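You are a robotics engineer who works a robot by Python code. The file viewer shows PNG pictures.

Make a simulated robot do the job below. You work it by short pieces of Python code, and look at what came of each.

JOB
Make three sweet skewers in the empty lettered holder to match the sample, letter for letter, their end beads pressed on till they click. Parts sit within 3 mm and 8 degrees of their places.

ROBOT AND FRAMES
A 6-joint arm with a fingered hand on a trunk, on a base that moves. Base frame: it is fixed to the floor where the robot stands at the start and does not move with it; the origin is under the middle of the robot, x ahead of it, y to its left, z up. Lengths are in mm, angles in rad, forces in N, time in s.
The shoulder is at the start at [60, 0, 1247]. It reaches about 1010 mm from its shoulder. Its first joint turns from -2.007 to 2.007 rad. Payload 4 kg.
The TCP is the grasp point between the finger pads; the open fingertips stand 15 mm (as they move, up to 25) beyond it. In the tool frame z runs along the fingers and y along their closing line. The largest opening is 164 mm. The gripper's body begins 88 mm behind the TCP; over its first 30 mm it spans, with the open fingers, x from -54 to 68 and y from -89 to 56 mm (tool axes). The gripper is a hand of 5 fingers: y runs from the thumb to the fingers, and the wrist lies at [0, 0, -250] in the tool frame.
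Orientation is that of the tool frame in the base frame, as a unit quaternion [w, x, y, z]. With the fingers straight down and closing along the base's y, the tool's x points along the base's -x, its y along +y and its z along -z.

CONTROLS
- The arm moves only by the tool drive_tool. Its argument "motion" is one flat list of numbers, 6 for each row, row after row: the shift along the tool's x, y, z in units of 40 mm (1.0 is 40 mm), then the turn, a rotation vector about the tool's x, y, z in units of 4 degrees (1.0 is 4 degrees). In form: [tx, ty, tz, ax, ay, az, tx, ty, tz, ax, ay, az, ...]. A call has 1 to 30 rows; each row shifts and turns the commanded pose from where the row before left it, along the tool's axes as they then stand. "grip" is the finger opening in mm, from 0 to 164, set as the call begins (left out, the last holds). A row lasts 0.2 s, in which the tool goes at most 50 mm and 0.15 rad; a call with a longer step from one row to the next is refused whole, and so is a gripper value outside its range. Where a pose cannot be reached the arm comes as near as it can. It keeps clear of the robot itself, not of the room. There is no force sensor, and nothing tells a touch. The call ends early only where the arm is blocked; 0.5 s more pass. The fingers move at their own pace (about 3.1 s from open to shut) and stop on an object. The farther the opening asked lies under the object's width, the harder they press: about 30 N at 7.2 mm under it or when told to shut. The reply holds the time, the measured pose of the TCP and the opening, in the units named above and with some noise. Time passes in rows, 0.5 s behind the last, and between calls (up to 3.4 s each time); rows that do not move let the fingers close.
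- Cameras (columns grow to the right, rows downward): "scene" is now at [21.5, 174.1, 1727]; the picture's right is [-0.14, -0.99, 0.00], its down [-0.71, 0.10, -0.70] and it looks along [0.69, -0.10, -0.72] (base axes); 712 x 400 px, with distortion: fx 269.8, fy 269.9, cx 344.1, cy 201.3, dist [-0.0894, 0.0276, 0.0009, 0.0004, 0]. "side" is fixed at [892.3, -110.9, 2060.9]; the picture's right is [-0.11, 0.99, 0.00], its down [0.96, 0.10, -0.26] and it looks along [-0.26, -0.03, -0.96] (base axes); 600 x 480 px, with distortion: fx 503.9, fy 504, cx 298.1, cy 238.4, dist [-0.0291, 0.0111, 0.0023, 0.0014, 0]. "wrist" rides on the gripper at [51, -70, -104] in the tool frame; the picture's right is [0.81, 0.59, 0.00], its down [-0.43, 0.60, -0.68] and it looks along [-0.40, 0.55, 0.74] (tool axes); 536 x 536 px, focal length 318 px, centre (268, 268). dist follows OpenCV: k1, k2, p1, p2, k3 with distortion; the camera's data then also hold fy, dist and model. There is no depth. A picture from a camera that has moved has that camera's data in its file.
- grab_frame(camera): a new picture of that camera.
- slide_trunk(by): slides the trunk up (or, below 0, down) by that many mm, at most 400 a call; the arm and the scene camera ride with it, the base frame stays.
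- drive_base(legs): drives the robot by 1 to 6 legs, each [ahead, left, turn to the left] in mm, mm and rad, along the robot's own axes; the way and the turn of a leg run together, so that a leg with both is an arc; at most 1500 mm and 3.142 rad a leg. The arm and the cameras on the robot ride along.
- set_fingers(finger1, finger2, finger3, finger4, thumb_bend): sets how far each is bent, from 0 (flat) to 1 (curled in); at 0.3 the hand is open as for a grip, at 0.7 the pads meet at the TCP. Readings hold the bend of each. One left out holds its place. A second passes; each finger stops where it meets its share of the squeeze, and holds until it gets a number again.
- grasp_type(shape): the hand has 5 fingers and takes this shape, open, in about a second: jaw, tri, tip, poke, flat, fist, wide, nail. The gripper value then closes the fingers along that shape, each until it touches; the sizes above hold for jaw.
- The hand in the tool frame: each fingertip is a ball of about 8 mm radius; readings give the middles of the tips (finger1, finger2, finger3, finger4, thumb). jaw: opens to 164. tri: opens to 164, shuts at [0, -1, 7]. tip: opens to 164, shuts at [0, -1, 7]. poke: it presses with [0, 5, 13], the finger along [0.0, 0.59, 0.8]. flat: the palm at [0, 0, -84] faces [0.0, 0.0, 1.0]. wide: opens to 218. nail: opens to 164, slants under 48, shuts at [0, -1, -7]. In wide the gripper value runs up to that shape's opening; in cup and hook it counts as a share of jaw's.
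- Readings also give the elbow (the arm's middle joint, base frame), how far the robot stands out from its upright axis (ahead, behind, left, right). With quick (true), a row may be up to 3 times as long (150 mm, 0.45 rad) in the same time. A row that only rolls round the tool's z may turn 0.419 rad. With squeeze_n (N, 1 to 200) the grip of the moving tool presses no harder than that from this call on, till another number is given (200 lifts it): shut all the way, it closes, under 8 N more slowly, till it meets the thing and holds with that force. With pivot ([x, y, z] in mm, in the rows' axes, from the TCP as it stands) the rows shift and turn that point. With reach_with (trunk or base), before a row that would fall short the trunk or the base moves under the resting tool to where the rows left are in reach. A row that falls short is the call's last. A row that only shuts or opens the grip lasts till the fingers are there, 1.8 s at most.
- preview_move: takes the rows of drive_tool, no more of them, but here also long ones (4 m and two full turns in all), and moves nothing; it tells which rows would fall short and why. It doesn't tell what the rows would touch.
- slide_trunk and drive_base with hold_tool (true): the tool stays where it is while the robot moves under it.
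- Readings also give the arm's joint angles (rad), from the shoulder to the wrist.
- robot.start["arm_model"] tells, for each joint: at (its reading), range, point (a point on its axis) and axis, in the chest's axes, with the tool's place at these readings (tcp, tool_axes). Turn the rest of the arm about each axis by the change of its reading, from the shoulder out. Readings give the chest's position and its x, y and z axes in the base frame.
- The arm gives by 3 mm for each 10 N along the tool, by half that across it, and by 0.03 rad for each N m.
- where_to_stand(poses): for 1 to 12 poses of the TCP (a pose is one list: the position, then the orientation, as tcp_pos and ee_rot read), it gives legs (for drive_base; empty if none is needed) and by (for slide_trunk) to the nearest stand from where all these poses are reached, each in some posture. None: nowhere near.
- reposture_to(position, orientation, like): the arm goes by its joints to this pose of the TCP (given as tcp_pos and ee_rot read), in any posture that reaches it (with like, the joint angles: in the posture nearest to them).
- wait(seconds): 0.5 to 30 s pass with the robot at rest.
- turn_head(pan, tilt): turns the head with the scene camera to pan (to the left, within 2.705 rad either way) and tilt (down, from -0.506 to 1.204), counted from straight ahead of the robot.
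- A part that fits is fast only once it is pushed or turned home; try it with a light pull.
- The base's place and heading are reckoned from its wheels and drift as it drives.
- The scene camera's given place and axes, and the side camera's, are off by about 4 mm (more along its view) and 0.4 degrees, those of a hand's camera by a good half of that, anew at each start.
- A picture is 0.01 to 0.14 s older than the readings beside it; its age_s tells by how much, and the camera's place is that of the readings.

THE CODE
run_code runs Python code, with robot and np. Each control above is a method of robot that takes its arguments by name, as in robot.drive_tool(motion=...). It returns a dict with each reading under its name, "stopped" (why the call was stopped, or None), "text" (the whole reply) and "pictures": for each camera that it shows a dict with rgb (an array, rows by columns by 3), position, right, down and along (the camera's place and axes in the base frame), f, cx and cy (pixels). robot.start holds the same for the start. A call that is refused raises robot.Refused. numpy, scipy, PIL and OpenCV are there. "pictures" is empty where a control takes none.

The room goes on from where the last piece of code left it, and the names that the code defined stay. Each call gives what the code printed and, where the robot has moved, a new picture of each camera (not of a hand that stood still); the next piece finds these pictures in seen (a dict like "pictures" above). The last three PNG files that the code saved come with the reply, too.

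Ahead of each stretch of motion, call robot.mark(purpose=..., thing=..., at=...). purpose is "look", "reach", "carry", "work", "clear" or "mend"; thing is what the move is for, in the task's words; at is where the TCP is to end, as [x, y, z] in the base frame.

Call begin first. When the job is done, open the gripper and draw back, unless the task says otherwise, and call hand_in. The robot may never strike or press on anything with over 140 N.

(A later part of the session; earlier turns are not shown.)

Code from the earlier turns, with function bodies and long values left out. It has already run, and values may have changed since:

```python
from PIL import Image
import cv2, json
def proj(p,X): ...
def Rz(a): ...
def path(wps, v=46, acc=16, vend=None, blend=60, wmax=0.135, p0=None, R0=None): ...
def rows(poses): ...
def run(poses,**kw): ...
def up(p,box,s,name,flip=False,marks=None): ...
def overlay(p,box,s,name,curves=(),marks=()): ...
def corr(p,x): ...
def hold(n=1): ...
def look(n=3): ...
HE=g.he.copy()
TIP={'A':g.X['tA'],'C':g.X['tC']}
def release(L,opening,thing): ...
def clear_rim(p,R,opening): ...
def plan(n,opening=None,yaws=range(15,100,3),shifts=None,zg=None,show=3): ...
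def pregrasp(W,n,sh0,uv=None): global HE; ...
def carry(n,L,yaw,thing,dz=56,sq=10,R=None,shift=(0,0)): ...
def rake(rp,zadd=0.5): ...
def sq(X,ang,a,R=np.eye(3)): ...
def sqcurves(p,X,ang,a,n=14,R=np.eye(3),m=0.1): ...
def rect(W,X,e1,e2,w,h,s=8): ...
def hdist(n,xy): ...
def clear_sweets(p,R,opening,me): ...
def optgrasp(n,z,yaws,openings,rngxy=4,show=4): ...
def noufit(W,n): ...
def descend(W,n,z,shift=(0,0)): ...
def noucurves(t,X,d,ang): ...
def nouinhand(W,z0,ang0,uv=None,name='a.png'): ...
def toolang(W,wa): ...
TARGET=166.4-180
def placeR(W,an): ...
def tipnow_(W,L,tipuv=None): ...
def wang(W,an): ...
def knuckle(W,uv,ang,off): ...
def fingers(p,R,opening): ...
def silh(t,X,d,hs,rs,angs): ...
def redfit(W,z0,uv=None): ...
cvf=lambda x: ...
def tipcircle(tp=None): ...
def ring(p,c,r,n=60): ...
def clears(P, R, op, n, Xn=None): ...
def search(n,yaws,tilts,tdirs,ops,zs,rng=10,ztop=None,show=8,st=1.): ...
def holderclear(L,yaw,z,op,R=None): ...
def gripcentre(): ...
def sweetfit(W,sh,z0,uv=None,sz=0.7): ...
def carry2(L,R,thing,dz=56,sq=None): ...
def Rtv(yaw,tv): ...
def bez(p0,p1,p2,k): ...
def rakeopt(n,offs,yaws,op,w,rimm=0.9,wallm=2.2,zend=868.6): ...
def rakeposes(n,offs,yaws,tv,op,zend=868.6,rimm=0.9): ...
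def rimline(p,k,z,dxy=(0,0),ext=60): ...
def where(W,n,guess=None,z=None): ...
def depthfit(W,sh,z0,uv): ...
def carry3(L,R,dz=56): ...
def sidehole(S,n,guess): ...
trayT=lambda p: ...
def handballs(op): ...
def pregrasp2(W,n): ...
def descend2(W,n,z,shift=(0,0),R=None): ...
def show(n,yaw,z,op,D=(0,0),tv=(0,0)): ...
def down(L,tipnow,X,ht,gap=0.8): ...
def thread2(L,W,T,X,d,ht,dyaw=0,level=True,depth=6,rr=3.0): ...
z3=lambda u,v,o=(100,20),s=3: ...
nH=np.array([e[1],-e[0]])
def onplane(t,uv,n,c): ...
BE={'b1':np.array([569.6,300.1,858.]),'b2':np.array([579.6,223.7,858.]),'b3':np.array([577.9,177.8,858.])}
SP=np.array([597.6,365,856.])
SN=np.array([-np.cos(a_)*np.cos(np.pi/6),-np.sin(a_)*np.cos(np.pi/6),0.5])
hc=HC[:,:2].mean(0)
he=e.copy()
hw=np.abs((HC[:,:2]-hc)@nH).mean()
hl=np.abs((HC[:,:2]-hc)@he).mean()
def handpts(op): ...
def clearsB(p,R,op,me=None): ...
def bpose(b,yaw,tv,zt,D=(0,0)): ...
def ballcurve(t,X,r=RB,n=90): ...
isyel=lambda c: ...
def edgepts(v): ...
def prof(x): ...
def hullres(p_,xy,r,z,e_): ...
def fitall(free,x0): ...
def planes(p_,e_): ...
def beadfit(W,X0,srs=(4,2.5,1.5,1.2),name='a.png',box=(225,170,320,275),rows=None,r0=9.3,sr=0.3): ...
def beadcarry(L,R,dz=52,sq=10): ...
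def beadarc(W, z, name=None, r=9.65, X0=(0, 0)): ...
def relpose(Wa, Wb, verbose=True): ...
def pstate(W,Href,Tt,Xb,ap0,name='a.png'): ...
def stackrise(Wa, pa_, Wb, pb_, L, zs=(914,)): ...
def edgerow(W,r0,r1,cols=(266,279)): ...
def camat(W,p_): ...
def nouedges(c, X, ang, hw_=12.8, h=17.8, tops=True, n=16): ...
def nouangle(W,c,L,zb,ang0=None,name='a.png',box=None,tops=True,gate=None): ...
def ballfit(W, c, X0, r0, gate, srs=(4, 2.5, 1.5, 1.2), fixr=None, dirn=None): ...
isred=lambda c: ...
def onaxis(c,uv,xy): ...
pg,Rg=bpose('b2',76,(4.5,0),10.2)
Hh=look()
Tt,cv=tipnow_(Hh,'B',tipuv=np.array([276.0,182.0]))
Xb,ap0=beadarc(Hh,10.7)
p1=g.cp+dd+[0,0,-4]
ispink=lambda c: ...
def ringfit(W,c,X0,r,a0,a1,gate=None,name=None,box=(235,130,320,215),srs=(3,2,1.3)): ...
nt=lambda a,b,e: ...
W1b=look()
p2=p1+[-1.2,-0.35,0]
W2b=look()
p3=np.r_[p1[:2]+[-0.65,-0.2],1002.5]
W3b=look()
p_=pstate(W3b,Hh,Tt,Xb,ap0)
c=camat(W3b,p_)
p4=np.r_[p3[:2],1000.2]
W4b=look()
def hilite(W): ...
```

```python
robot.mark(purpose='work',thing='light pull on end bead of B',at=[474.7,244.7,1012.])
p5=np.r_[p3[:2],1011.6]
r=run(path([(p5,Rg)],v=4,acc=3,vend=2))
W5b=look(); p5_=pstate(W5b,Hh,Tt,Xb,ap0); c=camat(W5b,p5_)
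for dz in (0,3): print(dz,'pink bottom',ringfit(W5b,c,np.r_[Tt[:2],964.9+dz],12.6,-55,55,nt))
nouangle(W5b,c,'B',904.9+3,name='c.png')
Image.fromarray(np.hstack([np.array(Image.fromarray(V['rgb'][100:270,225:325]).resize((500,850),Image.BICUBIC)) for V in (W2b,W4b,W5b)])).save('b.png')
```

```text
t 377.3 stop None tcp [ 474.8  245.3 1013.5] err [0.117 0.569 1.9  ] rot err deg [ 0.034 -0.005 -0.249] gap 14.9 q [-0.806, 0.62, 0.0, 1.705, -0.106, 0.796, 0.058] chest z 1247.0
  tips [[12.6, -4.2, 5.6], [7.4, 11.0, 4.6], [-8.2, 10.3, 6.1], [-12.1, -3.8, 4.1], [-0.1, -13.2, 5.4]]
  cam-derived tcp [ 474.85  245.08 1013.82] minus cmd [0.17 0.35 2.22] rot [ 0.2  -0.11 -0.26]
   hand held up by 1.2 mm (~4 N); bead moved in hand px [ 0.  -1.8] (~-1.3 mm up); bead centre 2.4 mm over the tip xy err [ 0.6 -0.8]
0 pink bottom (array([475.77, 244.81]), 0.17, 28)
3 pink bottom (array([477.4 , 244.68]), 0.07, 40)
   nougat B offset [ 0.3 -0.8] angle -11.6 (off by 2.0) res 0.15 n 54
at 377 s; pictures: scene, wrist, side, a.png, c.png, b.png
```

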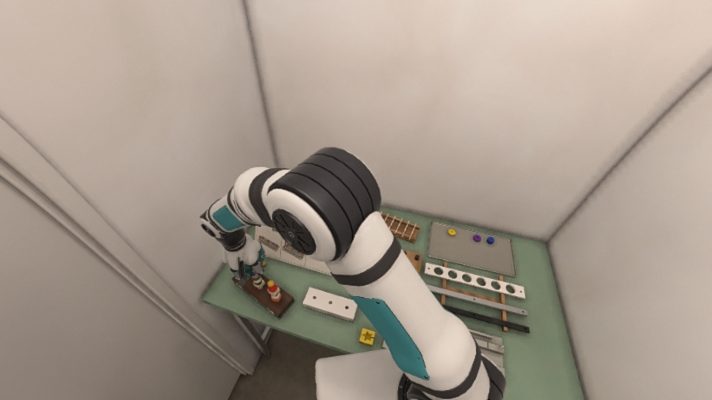

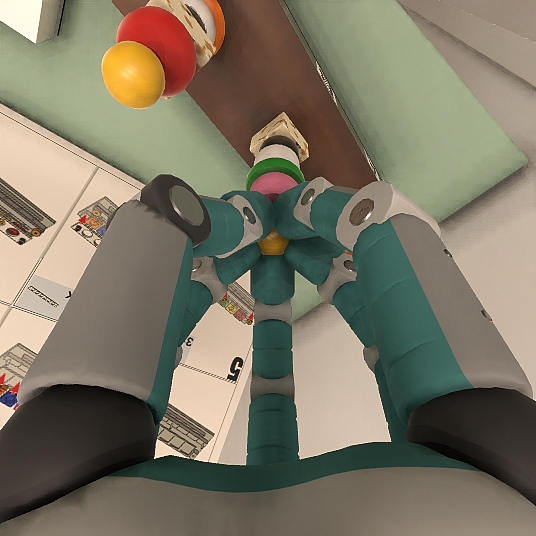

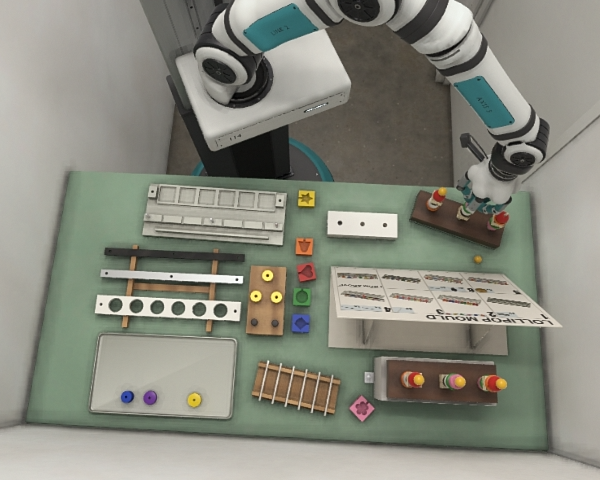

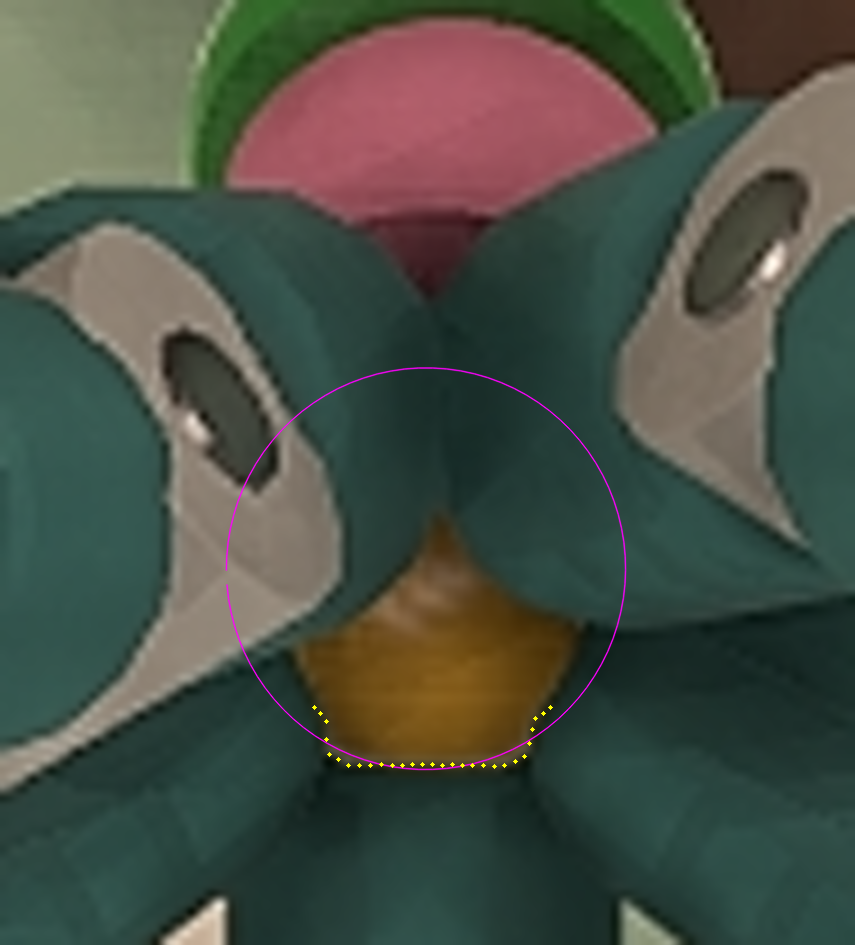

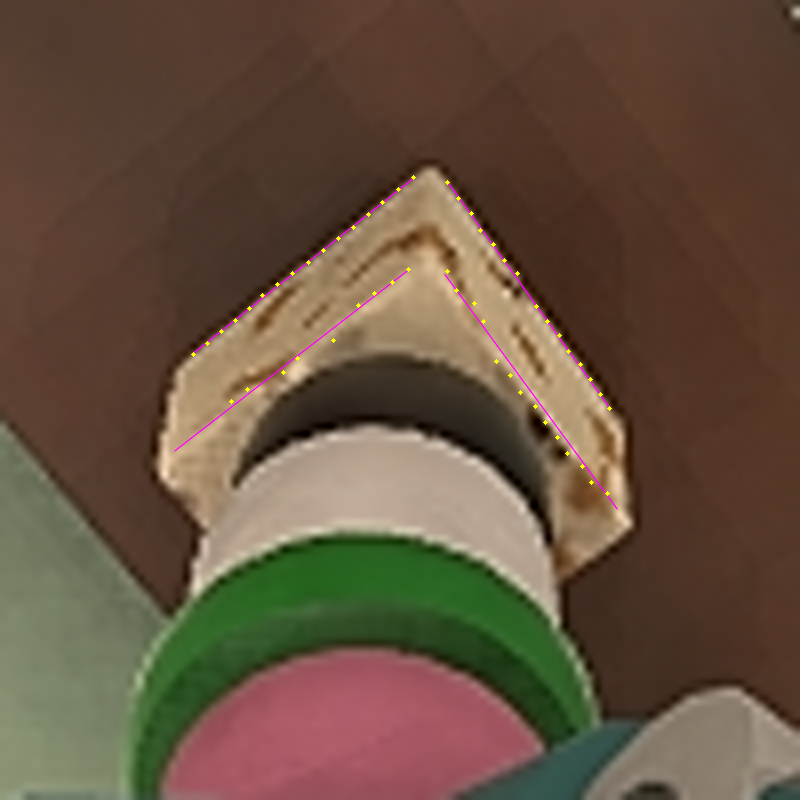

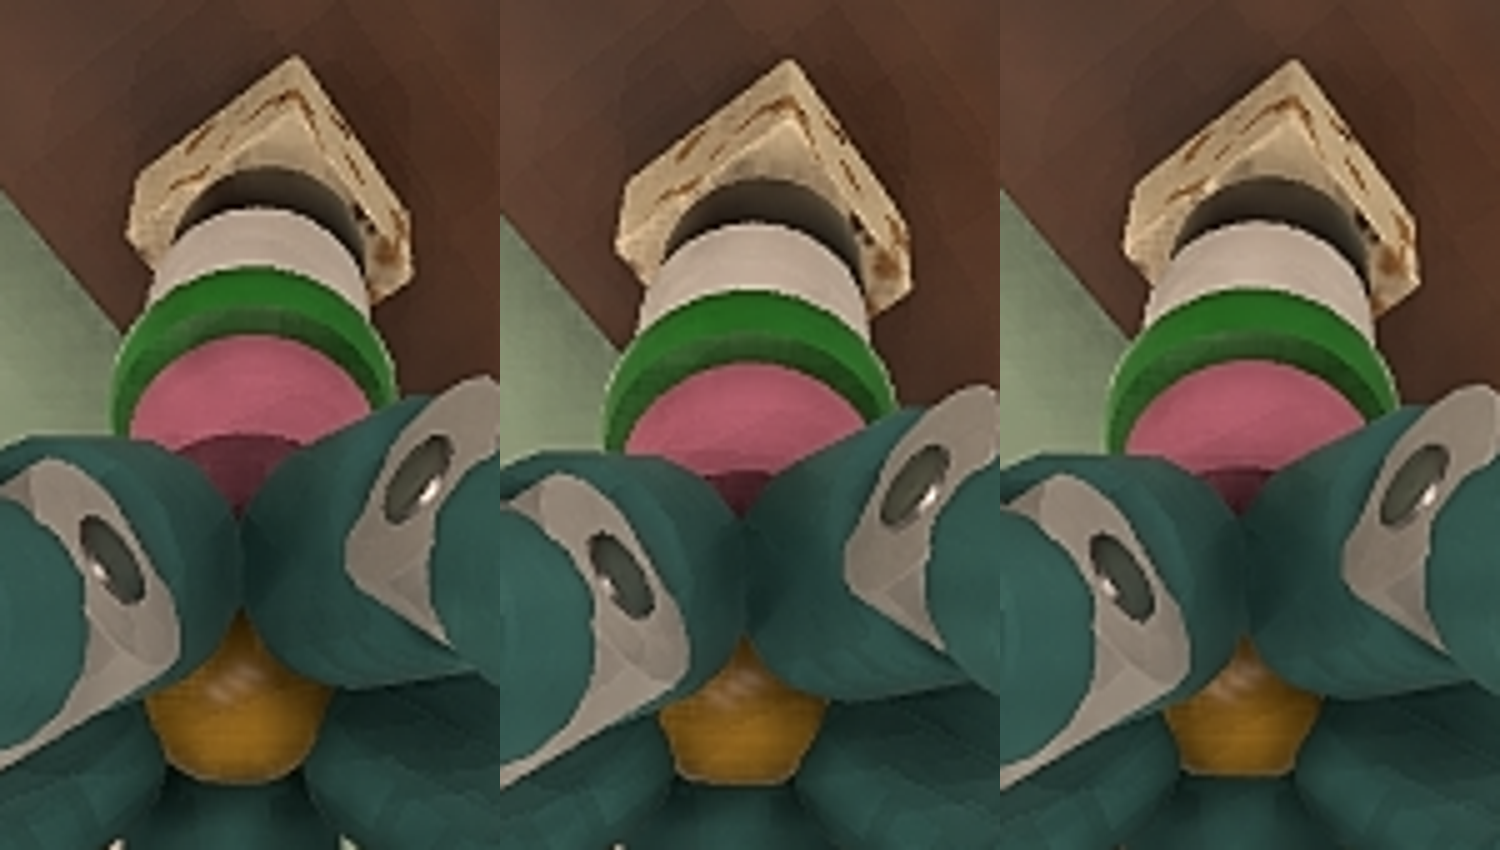

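```python
robot.mark(purpose='work',thing='seat skewer B in the holder',at=[474.7,244.7,1007.])
r=run(path([(np.r_[p3[:2],1005.2],Rg)],v=3,acc=3,vend=2))
W6b=look(); p6_=pstate(W6b,Hh,Tt,Xb,ap0); nouangle(W6b,camat(W6b,p6_),'B',904.9,name='c.png')
best=[]
for yaw in range(84,104,2):
    for tx in np.arange(-4,4.1,1):
        for ty in np.arange(-2,8.1,2):
            p,R=bpose('b1',yaw,(tx,ty),11.8); o=clearsB(p,R,22,'b1')
            best.append((min(o['sheet'],o['holder'],o['skewer']-6,o['table']+0.3),yaw,tx,ty,o))
best.sort(key=lambda t:-t[0])
for b in best[:12]: print(b)
```

```text
t 378.4 stop None tcp [ 475.4  245.3 1008.6] err [0.717 0.569 3.4  ] rot err deg [ 0.133 -0.132 -0.245] gap 15.2 q [-0.806, 0.628, 0.0, 1.703, -0.108, 0.785, 0.059] chest z 1247.2
  tips [[12.6, -4.2, 5.6], [7.8, 9.6, 4.7], [-7.0, 11.1, 5.0], [-12.1, -3.8, 4.1], [-0.1, -13.2, 5.4]]
  cam-derived tcp [ 473.97  245.35 1008.52] minus cmd [-0.72  0.62  3.32] rot [ 0.25 -0.15 -0.2 ]
   hand held up by 3.2 mm (~11 N); bead moved in hand px [ 0.6 -1.9] (~-1.3 mm up); bead centre -2.1 mm over the tip xy err [ 0.5 -0.6]
   nougat B offset [ 0.  -1.2] angle -9.5 (off by 4.1) res 0.12 n 54
(0.6, 98, np.float64(1.0), np.float64(6.0), {'sheet': 0.7, 'holder': 0.6, 'skewer': 12.5, 'beads': 50.0, 'me': 2.7, 'table': 1.7})
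(0.6, 98, np.float64(1.0), np.float64(8.0), {'sheet': 0.6, 'holder': 1.0, 'skewer': 12.5, 'beads': 50.0, 'me': 2.7, 'table': 1.0})
(0.5, 90, np.float64(-2.0), np.float64(-2.0), {'sheet': 0.6, 'holder': 0.5, 'skewer': 13.1, 'beads': 50.0, 'me': 2.7, 'table': 2.7})
(0.5, 92, np.float64(-1.0), np.float64(-2.0), {'sheet': 0.8, 'holder': 0.5, 'skewer': 11.7, 'beads': 50.0, 'me': 2.7, 'table': 2.9})
(0.5, 96, np.float64(0.0), np.float64(2.0), {'sheet': 0.5, 'holder': 0.8, 'skewer': 11.5, 'beads': 50.0, 'me': 2.7, 'table': 2.9})
(0.4, 90, np.float64(-2.0), np.float64(0.0), {'sheet': 0.4, 'holder': 0.6, 'skewer': 14.2, 'beads': 50.0, 'me': 2.7, 'table': 3.0})
(0.4, 92, np.float64(-1.0), np.float64(0.0), {'sheet': 0.6, 'holder': 0.4, 'skewer': 12.6, 'beads': 50.0, 'me': 2.7, 'table': 3.3})
(0.4, 94, np.float64(-1.0), np.float64(-2.0), {'sheet': 0.4, 'holder': 0.7, 'skewer': 11.7, 'beads': 50.0, 'me': 2.7, 'table': 2.9})
(0.4, 96, np.float64(0.0), np.float64(4.0), {'sheet': 0.4, 'holder': 0.9, 'skewer': 13.0, 'beads': 50.0, 'me': 2.7, 'table': 2.3})
(0.3, 88, np.float64(-3.0), np.float64(-2.0), {'sheet': 0.3, 'holder': 0.4, 'skewer': 12.4, 'beads': 50.0, 'me': 2.7, 'table': 2.5})
(0.3, 90, np.float64(-2.0), np.float64(2.0), {'sheet': 0.3, 'holder': 0.5, 'skewer': 15.5, 'beads': 50.0, 'me': 2.7, 'table': 2.8})
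(0.3, 92, np.float64(-1.0), np.float64(2.0), {'sheet': 0.5, 'holder': 0.3, 'skewer': 13.8, 'beads': 50.0, 'me': 2.7, 'table': 2.9})
at 378 s; pictures: scene, wrist, side, a.png, c.png
```

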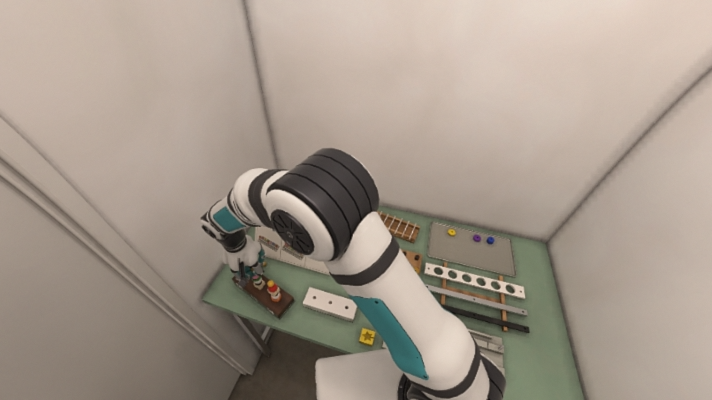

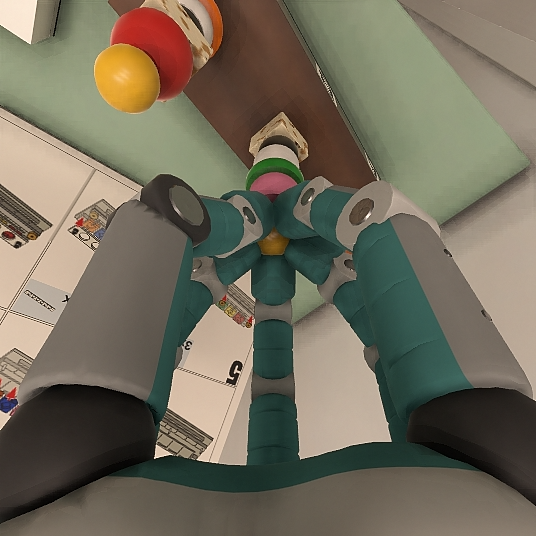

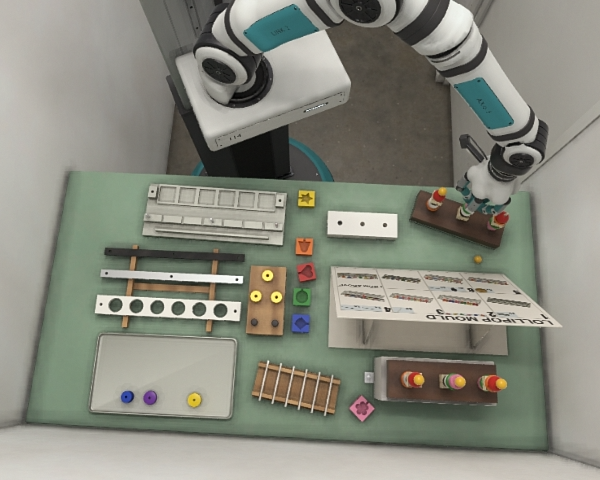

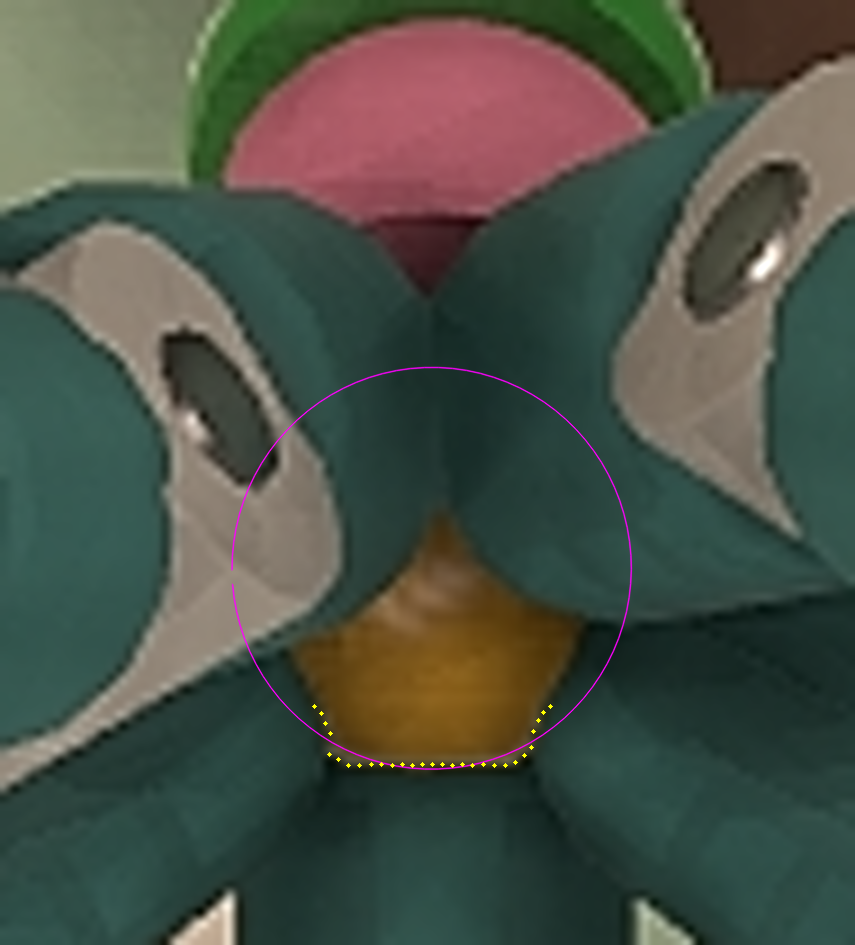

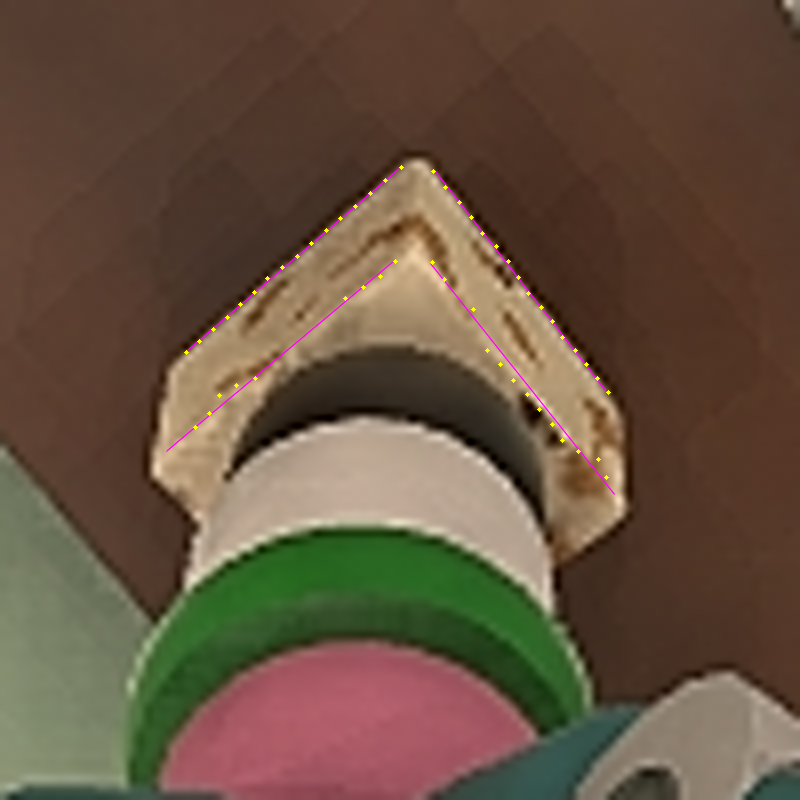

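```python
robot.mark(purpose='mend',thing='turn skewer B square',at=[474.9,244.9,1008.])
Rb=Rz(np.radians(-3.8))@Rg
r=run([(np.r_[p3[:2]+[0.2,0.2],1005.9],Rz(np.radians(-1.9))@Rg),(np.r_[p3[:2]+[0.3,0.3],1005.9],Rb)],grip=0,squeeze_n=9)
W7b=look(); p7_=pstate(W7b,Hh,Tt,Xb,ap0); nouangle(W7b,camat(W7b,p7_),'B',904.9,name='c.png')
```

```text
t 379.3 stop None tcp [ 475.6  245.3 1008.9] err [0.617 0.269 3.   ] rot err deg [ 0.044 -0.111 -0.048] gap 14.5 q [-0.808, 0.63, 0.0, 1.7, -0.112, 0.794, 0.124] chest z 1247.1
  tips [[12.6, -4.2, 5.6], [8.5, 10.9, 6.1], [-7.6, 11.5, 7.1], [-12.9, -4.4, 5.6], [0.1, -13.6, 6.6]]
  cam-derived tcp [ 473.98  245.15 1008.25] minus cmd [-1.01  0.12  2.35] rot [ 0.11 -0.2  -0.07]
   hand held up by 5.3 mm (~18 N); bead moved in hand px [ 0.3 -1.7] (~-1.2 mm up); bead centre 0.9 mm over the tip xy err [-3.8 -0.3]
   nougat B offset [ 1.5 -1.2] angle -12.9 (off by 0.7) res 0.26 n 44
at 379 s; pictures: scene, wrist, side, a.png, c.png
```

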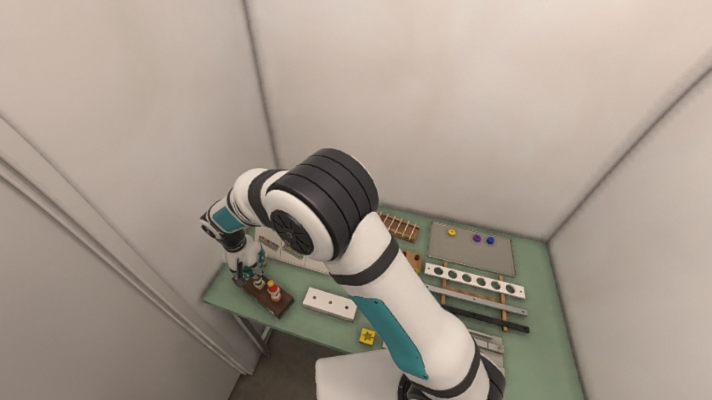

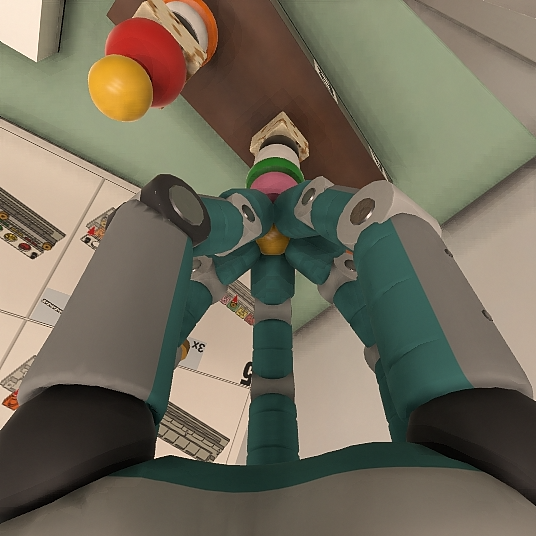

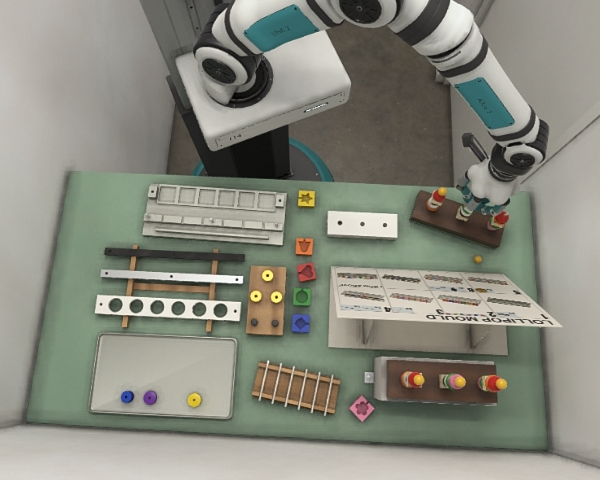

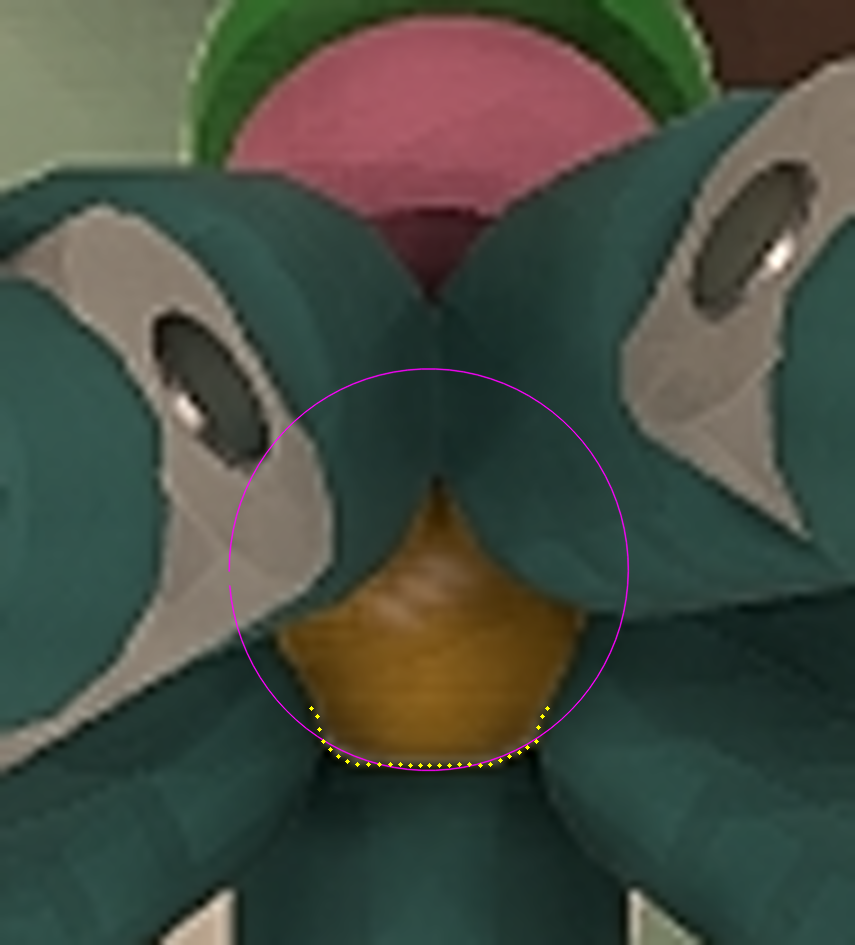

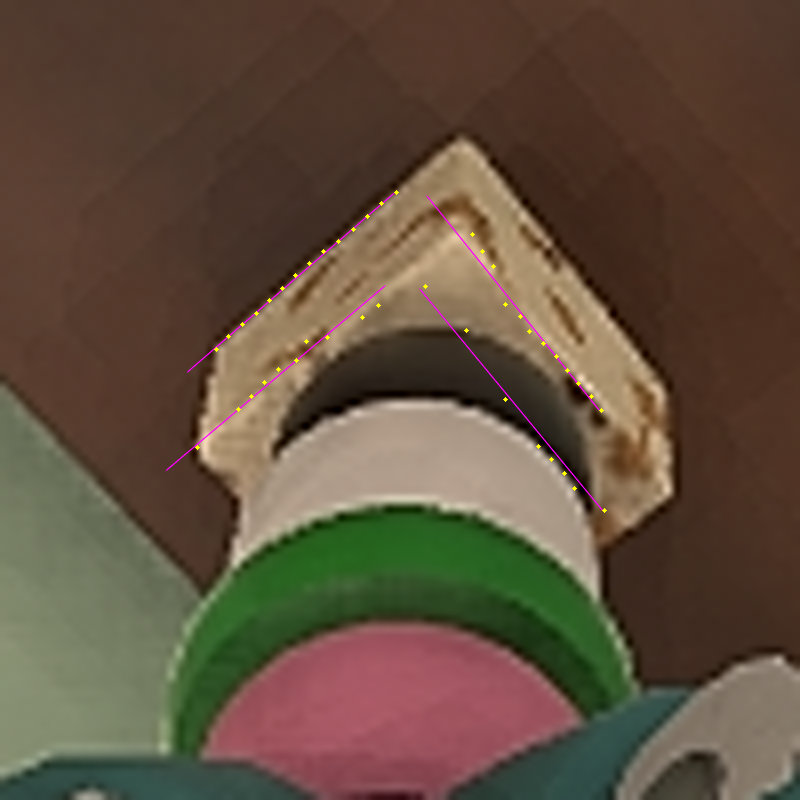

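```python
a=nouangle(W7b,corr(W7b,HE),'B',904.9,name='c.png')
if abs(a-TARGET)<3.5:
    WB=release('B',22,'end bead on B'); nouangle(WB,corr(WB,HE),'B',904.9,name='c.png'); up(WB,(200,100,350,290),6,'b.png')
```

```text
nougat B offset [-0.7 -0.1] angle -13.0 (off by 0.6) res 0.15 n 56
t 381.4 stop None tcp [ 474.8  244.5 1035.4] err [-0.183 -0.531  1.4  ] rot err deg [ 0.044 -0.111 -0.048] gap 22.3 q [-0.808, 0.583, 0.0, 1.695, -0.105, 0.845, 0.117] chest z 1247.1
  tips [[17.8, -6.5, 7.0], [11.4, 15.1, 7.5], [-10.9, 15.6, 5.6], [-17.6, -6.8, 7.2], [0.1, -18.7, 6.1]]
  cam-derived tcp [ 474.76  245.14 1035.96] minus cmd [-0.23  0.11  1.96] rot [ 0.16 -0.25 -0.07]
   nougat B offset [-0.3 -0.3] angle -13.3 (off by 0.3) res 0.13 n 53
at 381 s; pictures: scene, wrist, side, c.png, b.png
```

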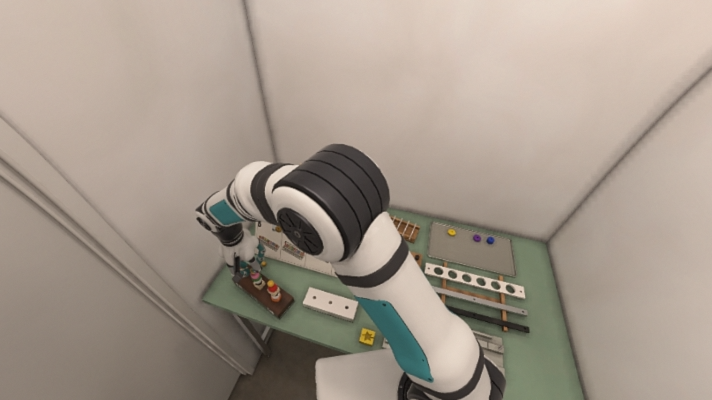

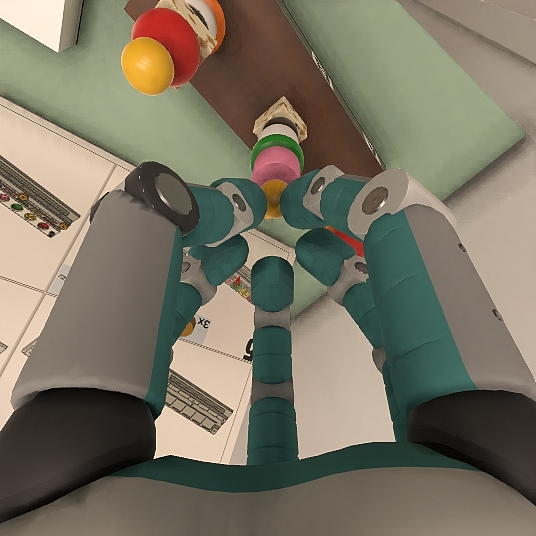

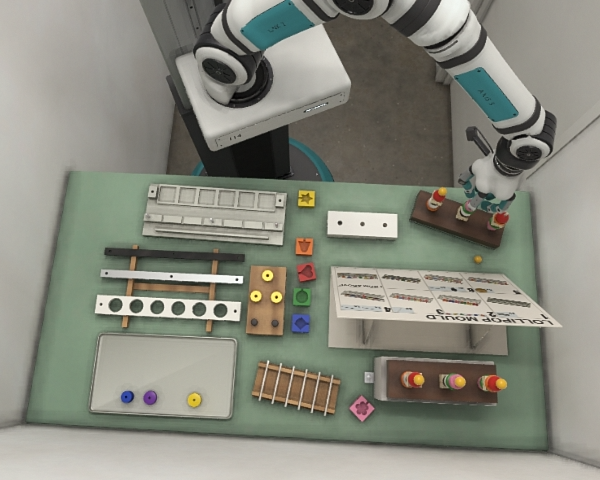

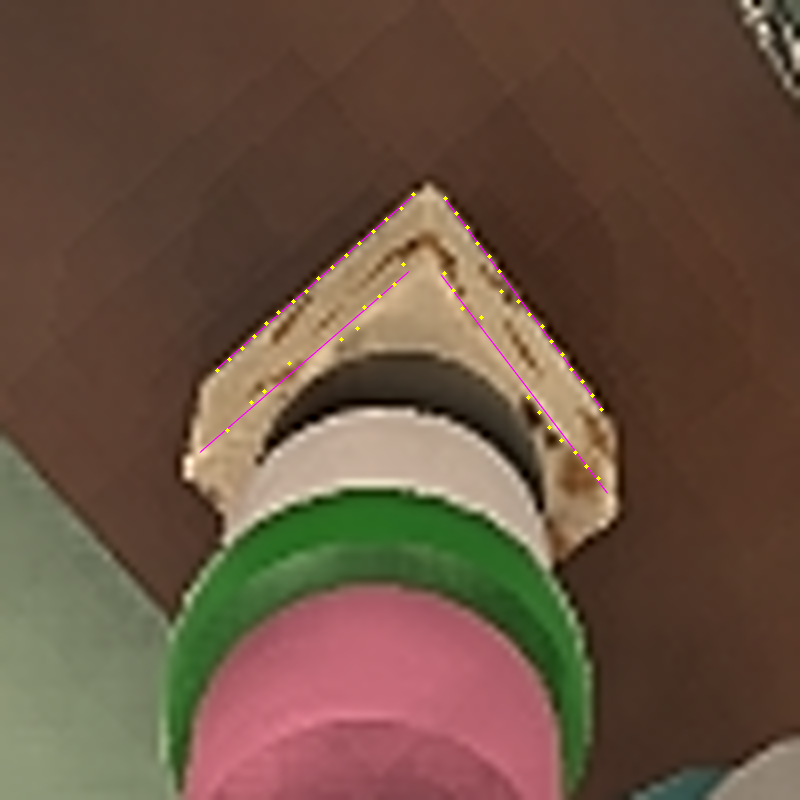

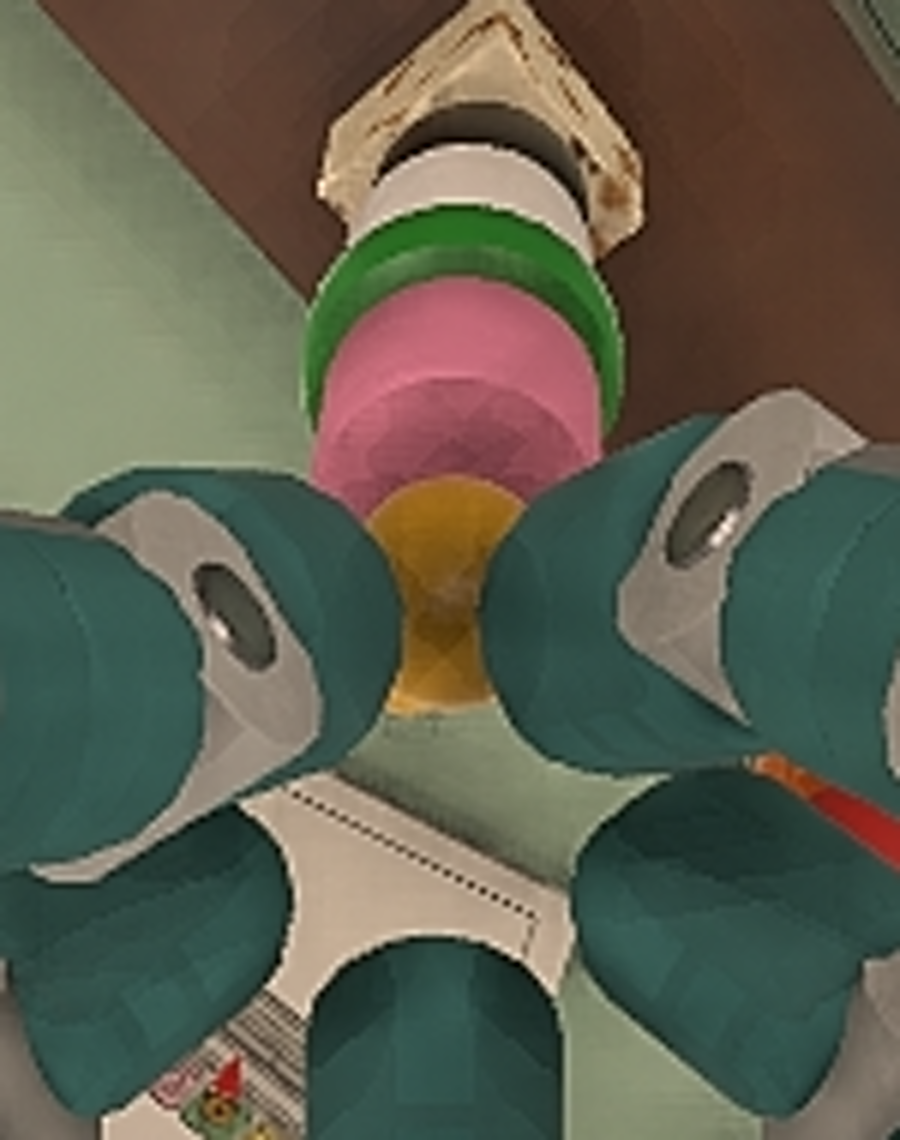

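```python
c=corr(WB,HE); xy,res,n=ringfit(WB,c,np.r_[TIP['B'][:2],984.9],12.6,-50,50,nt,'a.png',box=(235,130,320,225)); print(xy,res,n,ringfit(WB,c,np.r_[TIP['B'][:2],964.9],12.6,-55,55,nt))
print('bead centre on B',onaxis(c,(274.2,198.1),xy).round(1))
pg,Rg=bpose('b1',95.5,(0,2),11.8); print(pg,clearsB(pg,Rg,22,'b1'))
OB2=np.array([-0.4,-0.3,1.0]); pc=pg+[0,0,14.5]+[-0.9,-1.0,0]-OB2
wps=[(np.array([530,272,1047.]),None,50),(np.array([578,299,1012.]),Rg,45),(np.array([576,299.4,935.]),Rg,30),(pc,Rg)]
ps=path(wps,v=40,acc=12,vend=8)
for p_,R_ in ps: print(p_.round(1),clearsB(p_+OB2,R_,22,'b1'))
print(robot.preview_move(motion=rows(ps))['text'][:200])
```

```text
[475.84 244.44] 0.18 40 (array([476.35, 244.9 ]), 0.12, 40)
bead centre on B [475.9 244.4 997. ]
[569.4   299.688 870.393] {'sheet': 0.6, 'holder': 0.7, 'skewer': 11.5, 'beads': 50.0, 'me': 2.7, 'table': 2.9}
[ 480.1  247.5 1035.2] {'sheet': 169.6, 'holder': 135.2, 'skewer': 14.4, 'beads': 50.0, 'me': 174.7, 'table': 168.0}
[ 495.2  255.  1038.5] {'sheet': 158.2, 'holder': 138.7, 'skewer': 17.9, 'beads': 50.0, 'me': 170.9, 'table': 171.5}
[ 520.   267.4 1040.4] {'sheet': 135.2, 'holder': 140.8, 'skewer': 24.2, 'beads': 50.0, 'me': 164.5, 'table': 173.6}
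[ 546.3  281.2 1034.2] {'sheet': 106.5, 'holder': 135.1, 'skewer': 28.8, 'beads': 50.0, 'me': 153.8, 'table': 167.7}
[ 566.9  292.8 1016. ] {'sheet': 77.2, 'holder': 119.6, 'skewer': 29.7, 'beads': 50.0, 'me': 135.6, 'table': 149.6}
[576.9 299.  981.8] {'sheet': 50.7, 'holder': 88.9, 'skewer': 27.4, 'beads': 50.0, 'me': 100.8, 'table': 115.3}
[576.  299.3 946.8] {'sheet': 34.0, 'holder': 56.8, 'skewer': 22.9, 'beads': 50.0, 'me': 66.2, 'table': 80.3}
[573.7 299.3 919.6] {'sheet': 22.4, 'holder': 33.8, 'skewer': 20.7, 'beads': 50.0, 'me': 40.1, 'table': 53.1}
[571.1 299.1 900.1] {'sheet': 14.8, 'holder': 18.8, 'skewer': 16.5, 'beads': 50.0, 'me': 22.8, 'table': 33.6}
[569.5 299.  888.2] {'sheet': 10.3, 'holder': 9.5, 'skewer': 12.2, 'beads': 50.0, 'me': 13.2, 'table': 21.7}
[568.9 299.  883.9] {'sheet': 8.7, 'holder': 6.3, 'skewer': 11.1, 'beads': 50.0, 'me': 9.6, 'table': 17.4}
every row is in reach
fingertips at the last pose, as now bent (base frame): [[552.0, 292.0, 878.0], [557.0, 313.0, 879.0], [578.0, 315.0, 880.0], [587.0, 295.0, 878.0], [571.0, 280.0, 878.0]]
at 381 s; pictures: scene, wrist, side, a.png
```

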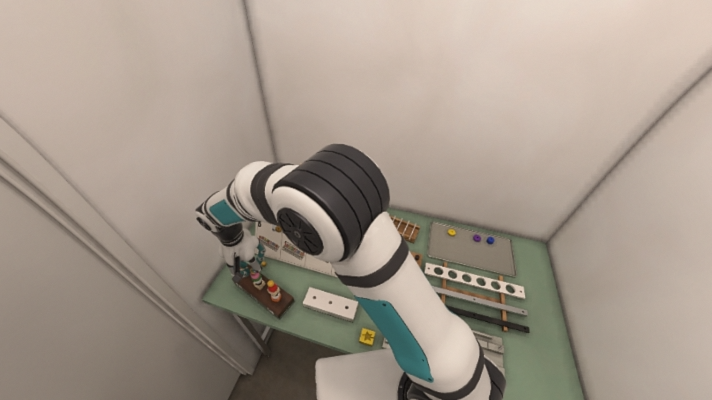

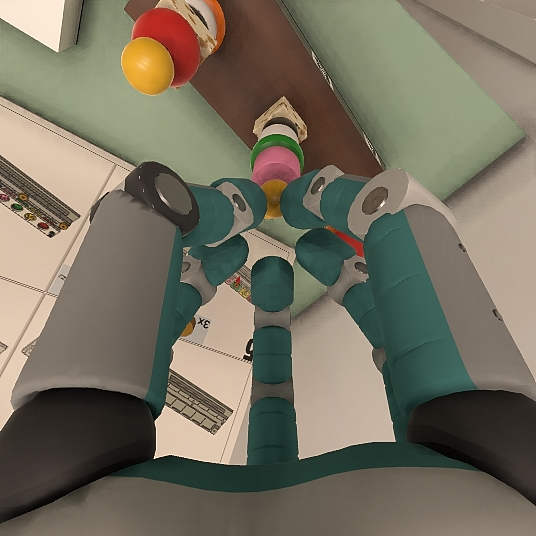

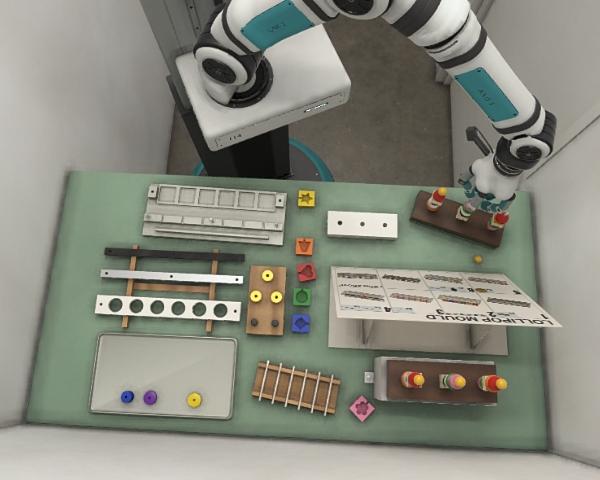

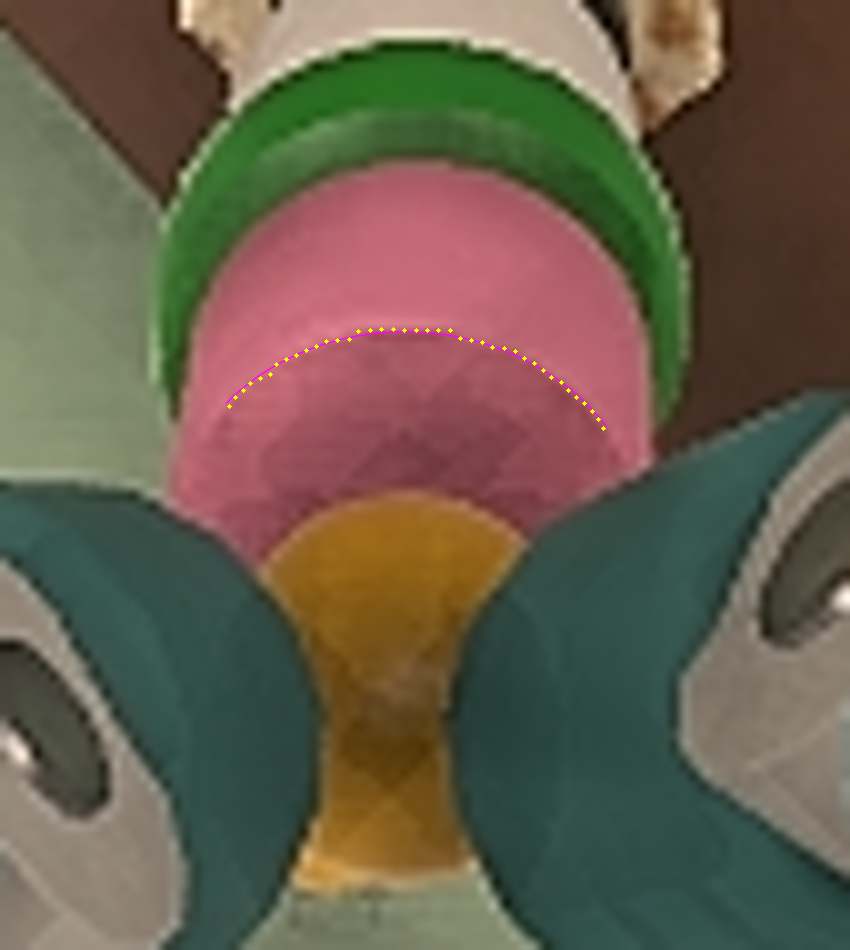

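```python
robot.mark(purpose='reach',thing='end bead for A',at=[float(v) for v in pg])
r=run(ps)
Wh=look(); X0=Wh['tR'].T@(BE['b1']+[-0.9,-1,0]-Wh['tp']); print('expected in tool',X0.round(2),'wanted',(Rg.T@[0,0,-14.5]+[0,0,11.8]).round(2))
Xh=beadfit(Wh,X0,box=(225,160,320,265)); print(beadarc(Wh,X0[2],'b.png',X0=Xh[:2])); print(tipcircle()); print('world',(Wh['tp']+Wh['tR']@Xh).round(2))
c=corr(Wh,HE); t=np.linspace(-hl,hl,60)[:,None]
cvs=[proj(c,np.c_[hc+nH*hw+t*he,np.full(60,z)]) for z in (884.2,850)]
ys=np.linspace(200,365,40); cvs.append(proj(c,np.array([[SP[0]-(SN[1]*(y-SP[1])+SN[2]*(856-SP[2]))/SN[0],y,856] for y in ys])))
overlay(Wh,(0,0,536,536),2,'c.png',cvs)
```

```text
t 383.9 stop None tcp [568.7 300.  885.9] err [-0.2    1.012  2.007] rot err deg [ 0.065 -0.012 -0.227] gap 22.3 q [-0.653, 1.038, 0.0, 1.307, 0.024, 0.759, -0.527] chest z 1247.2
  tips [[17.8, -6.5, 7.0], [11.4, 15.1, 7.5], [-10.9, 15.6, 5.6], [-17.6, -6.8, 7.2], [0.1, -18.7, 6.1]]
  cam-derived tcp [569.36 299.09 885.34] minus cmd [0.46 0.11 1.45] rot [ 0.1   0.08 -0.35]
expected in tool [ 0.65 -1.37 26.99] wanted [ 0.05 -0.5  26.29]
   bead in tool [ 0.34 -0.47] 27.0 r 9.62 res 0.20 n 35
(array([ 0.31 , -0.415, 26.987]), array([272.533, 233.683]))
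(array([ 0.004,  0.124, 18.896]), array([ 0.093, -0.077,  0.036,  0.021, -0.072]))
world [568.73 300.03 858.63]
at 384 s; pictures: scene, wrist, side, a.png, b.png, c.png
```

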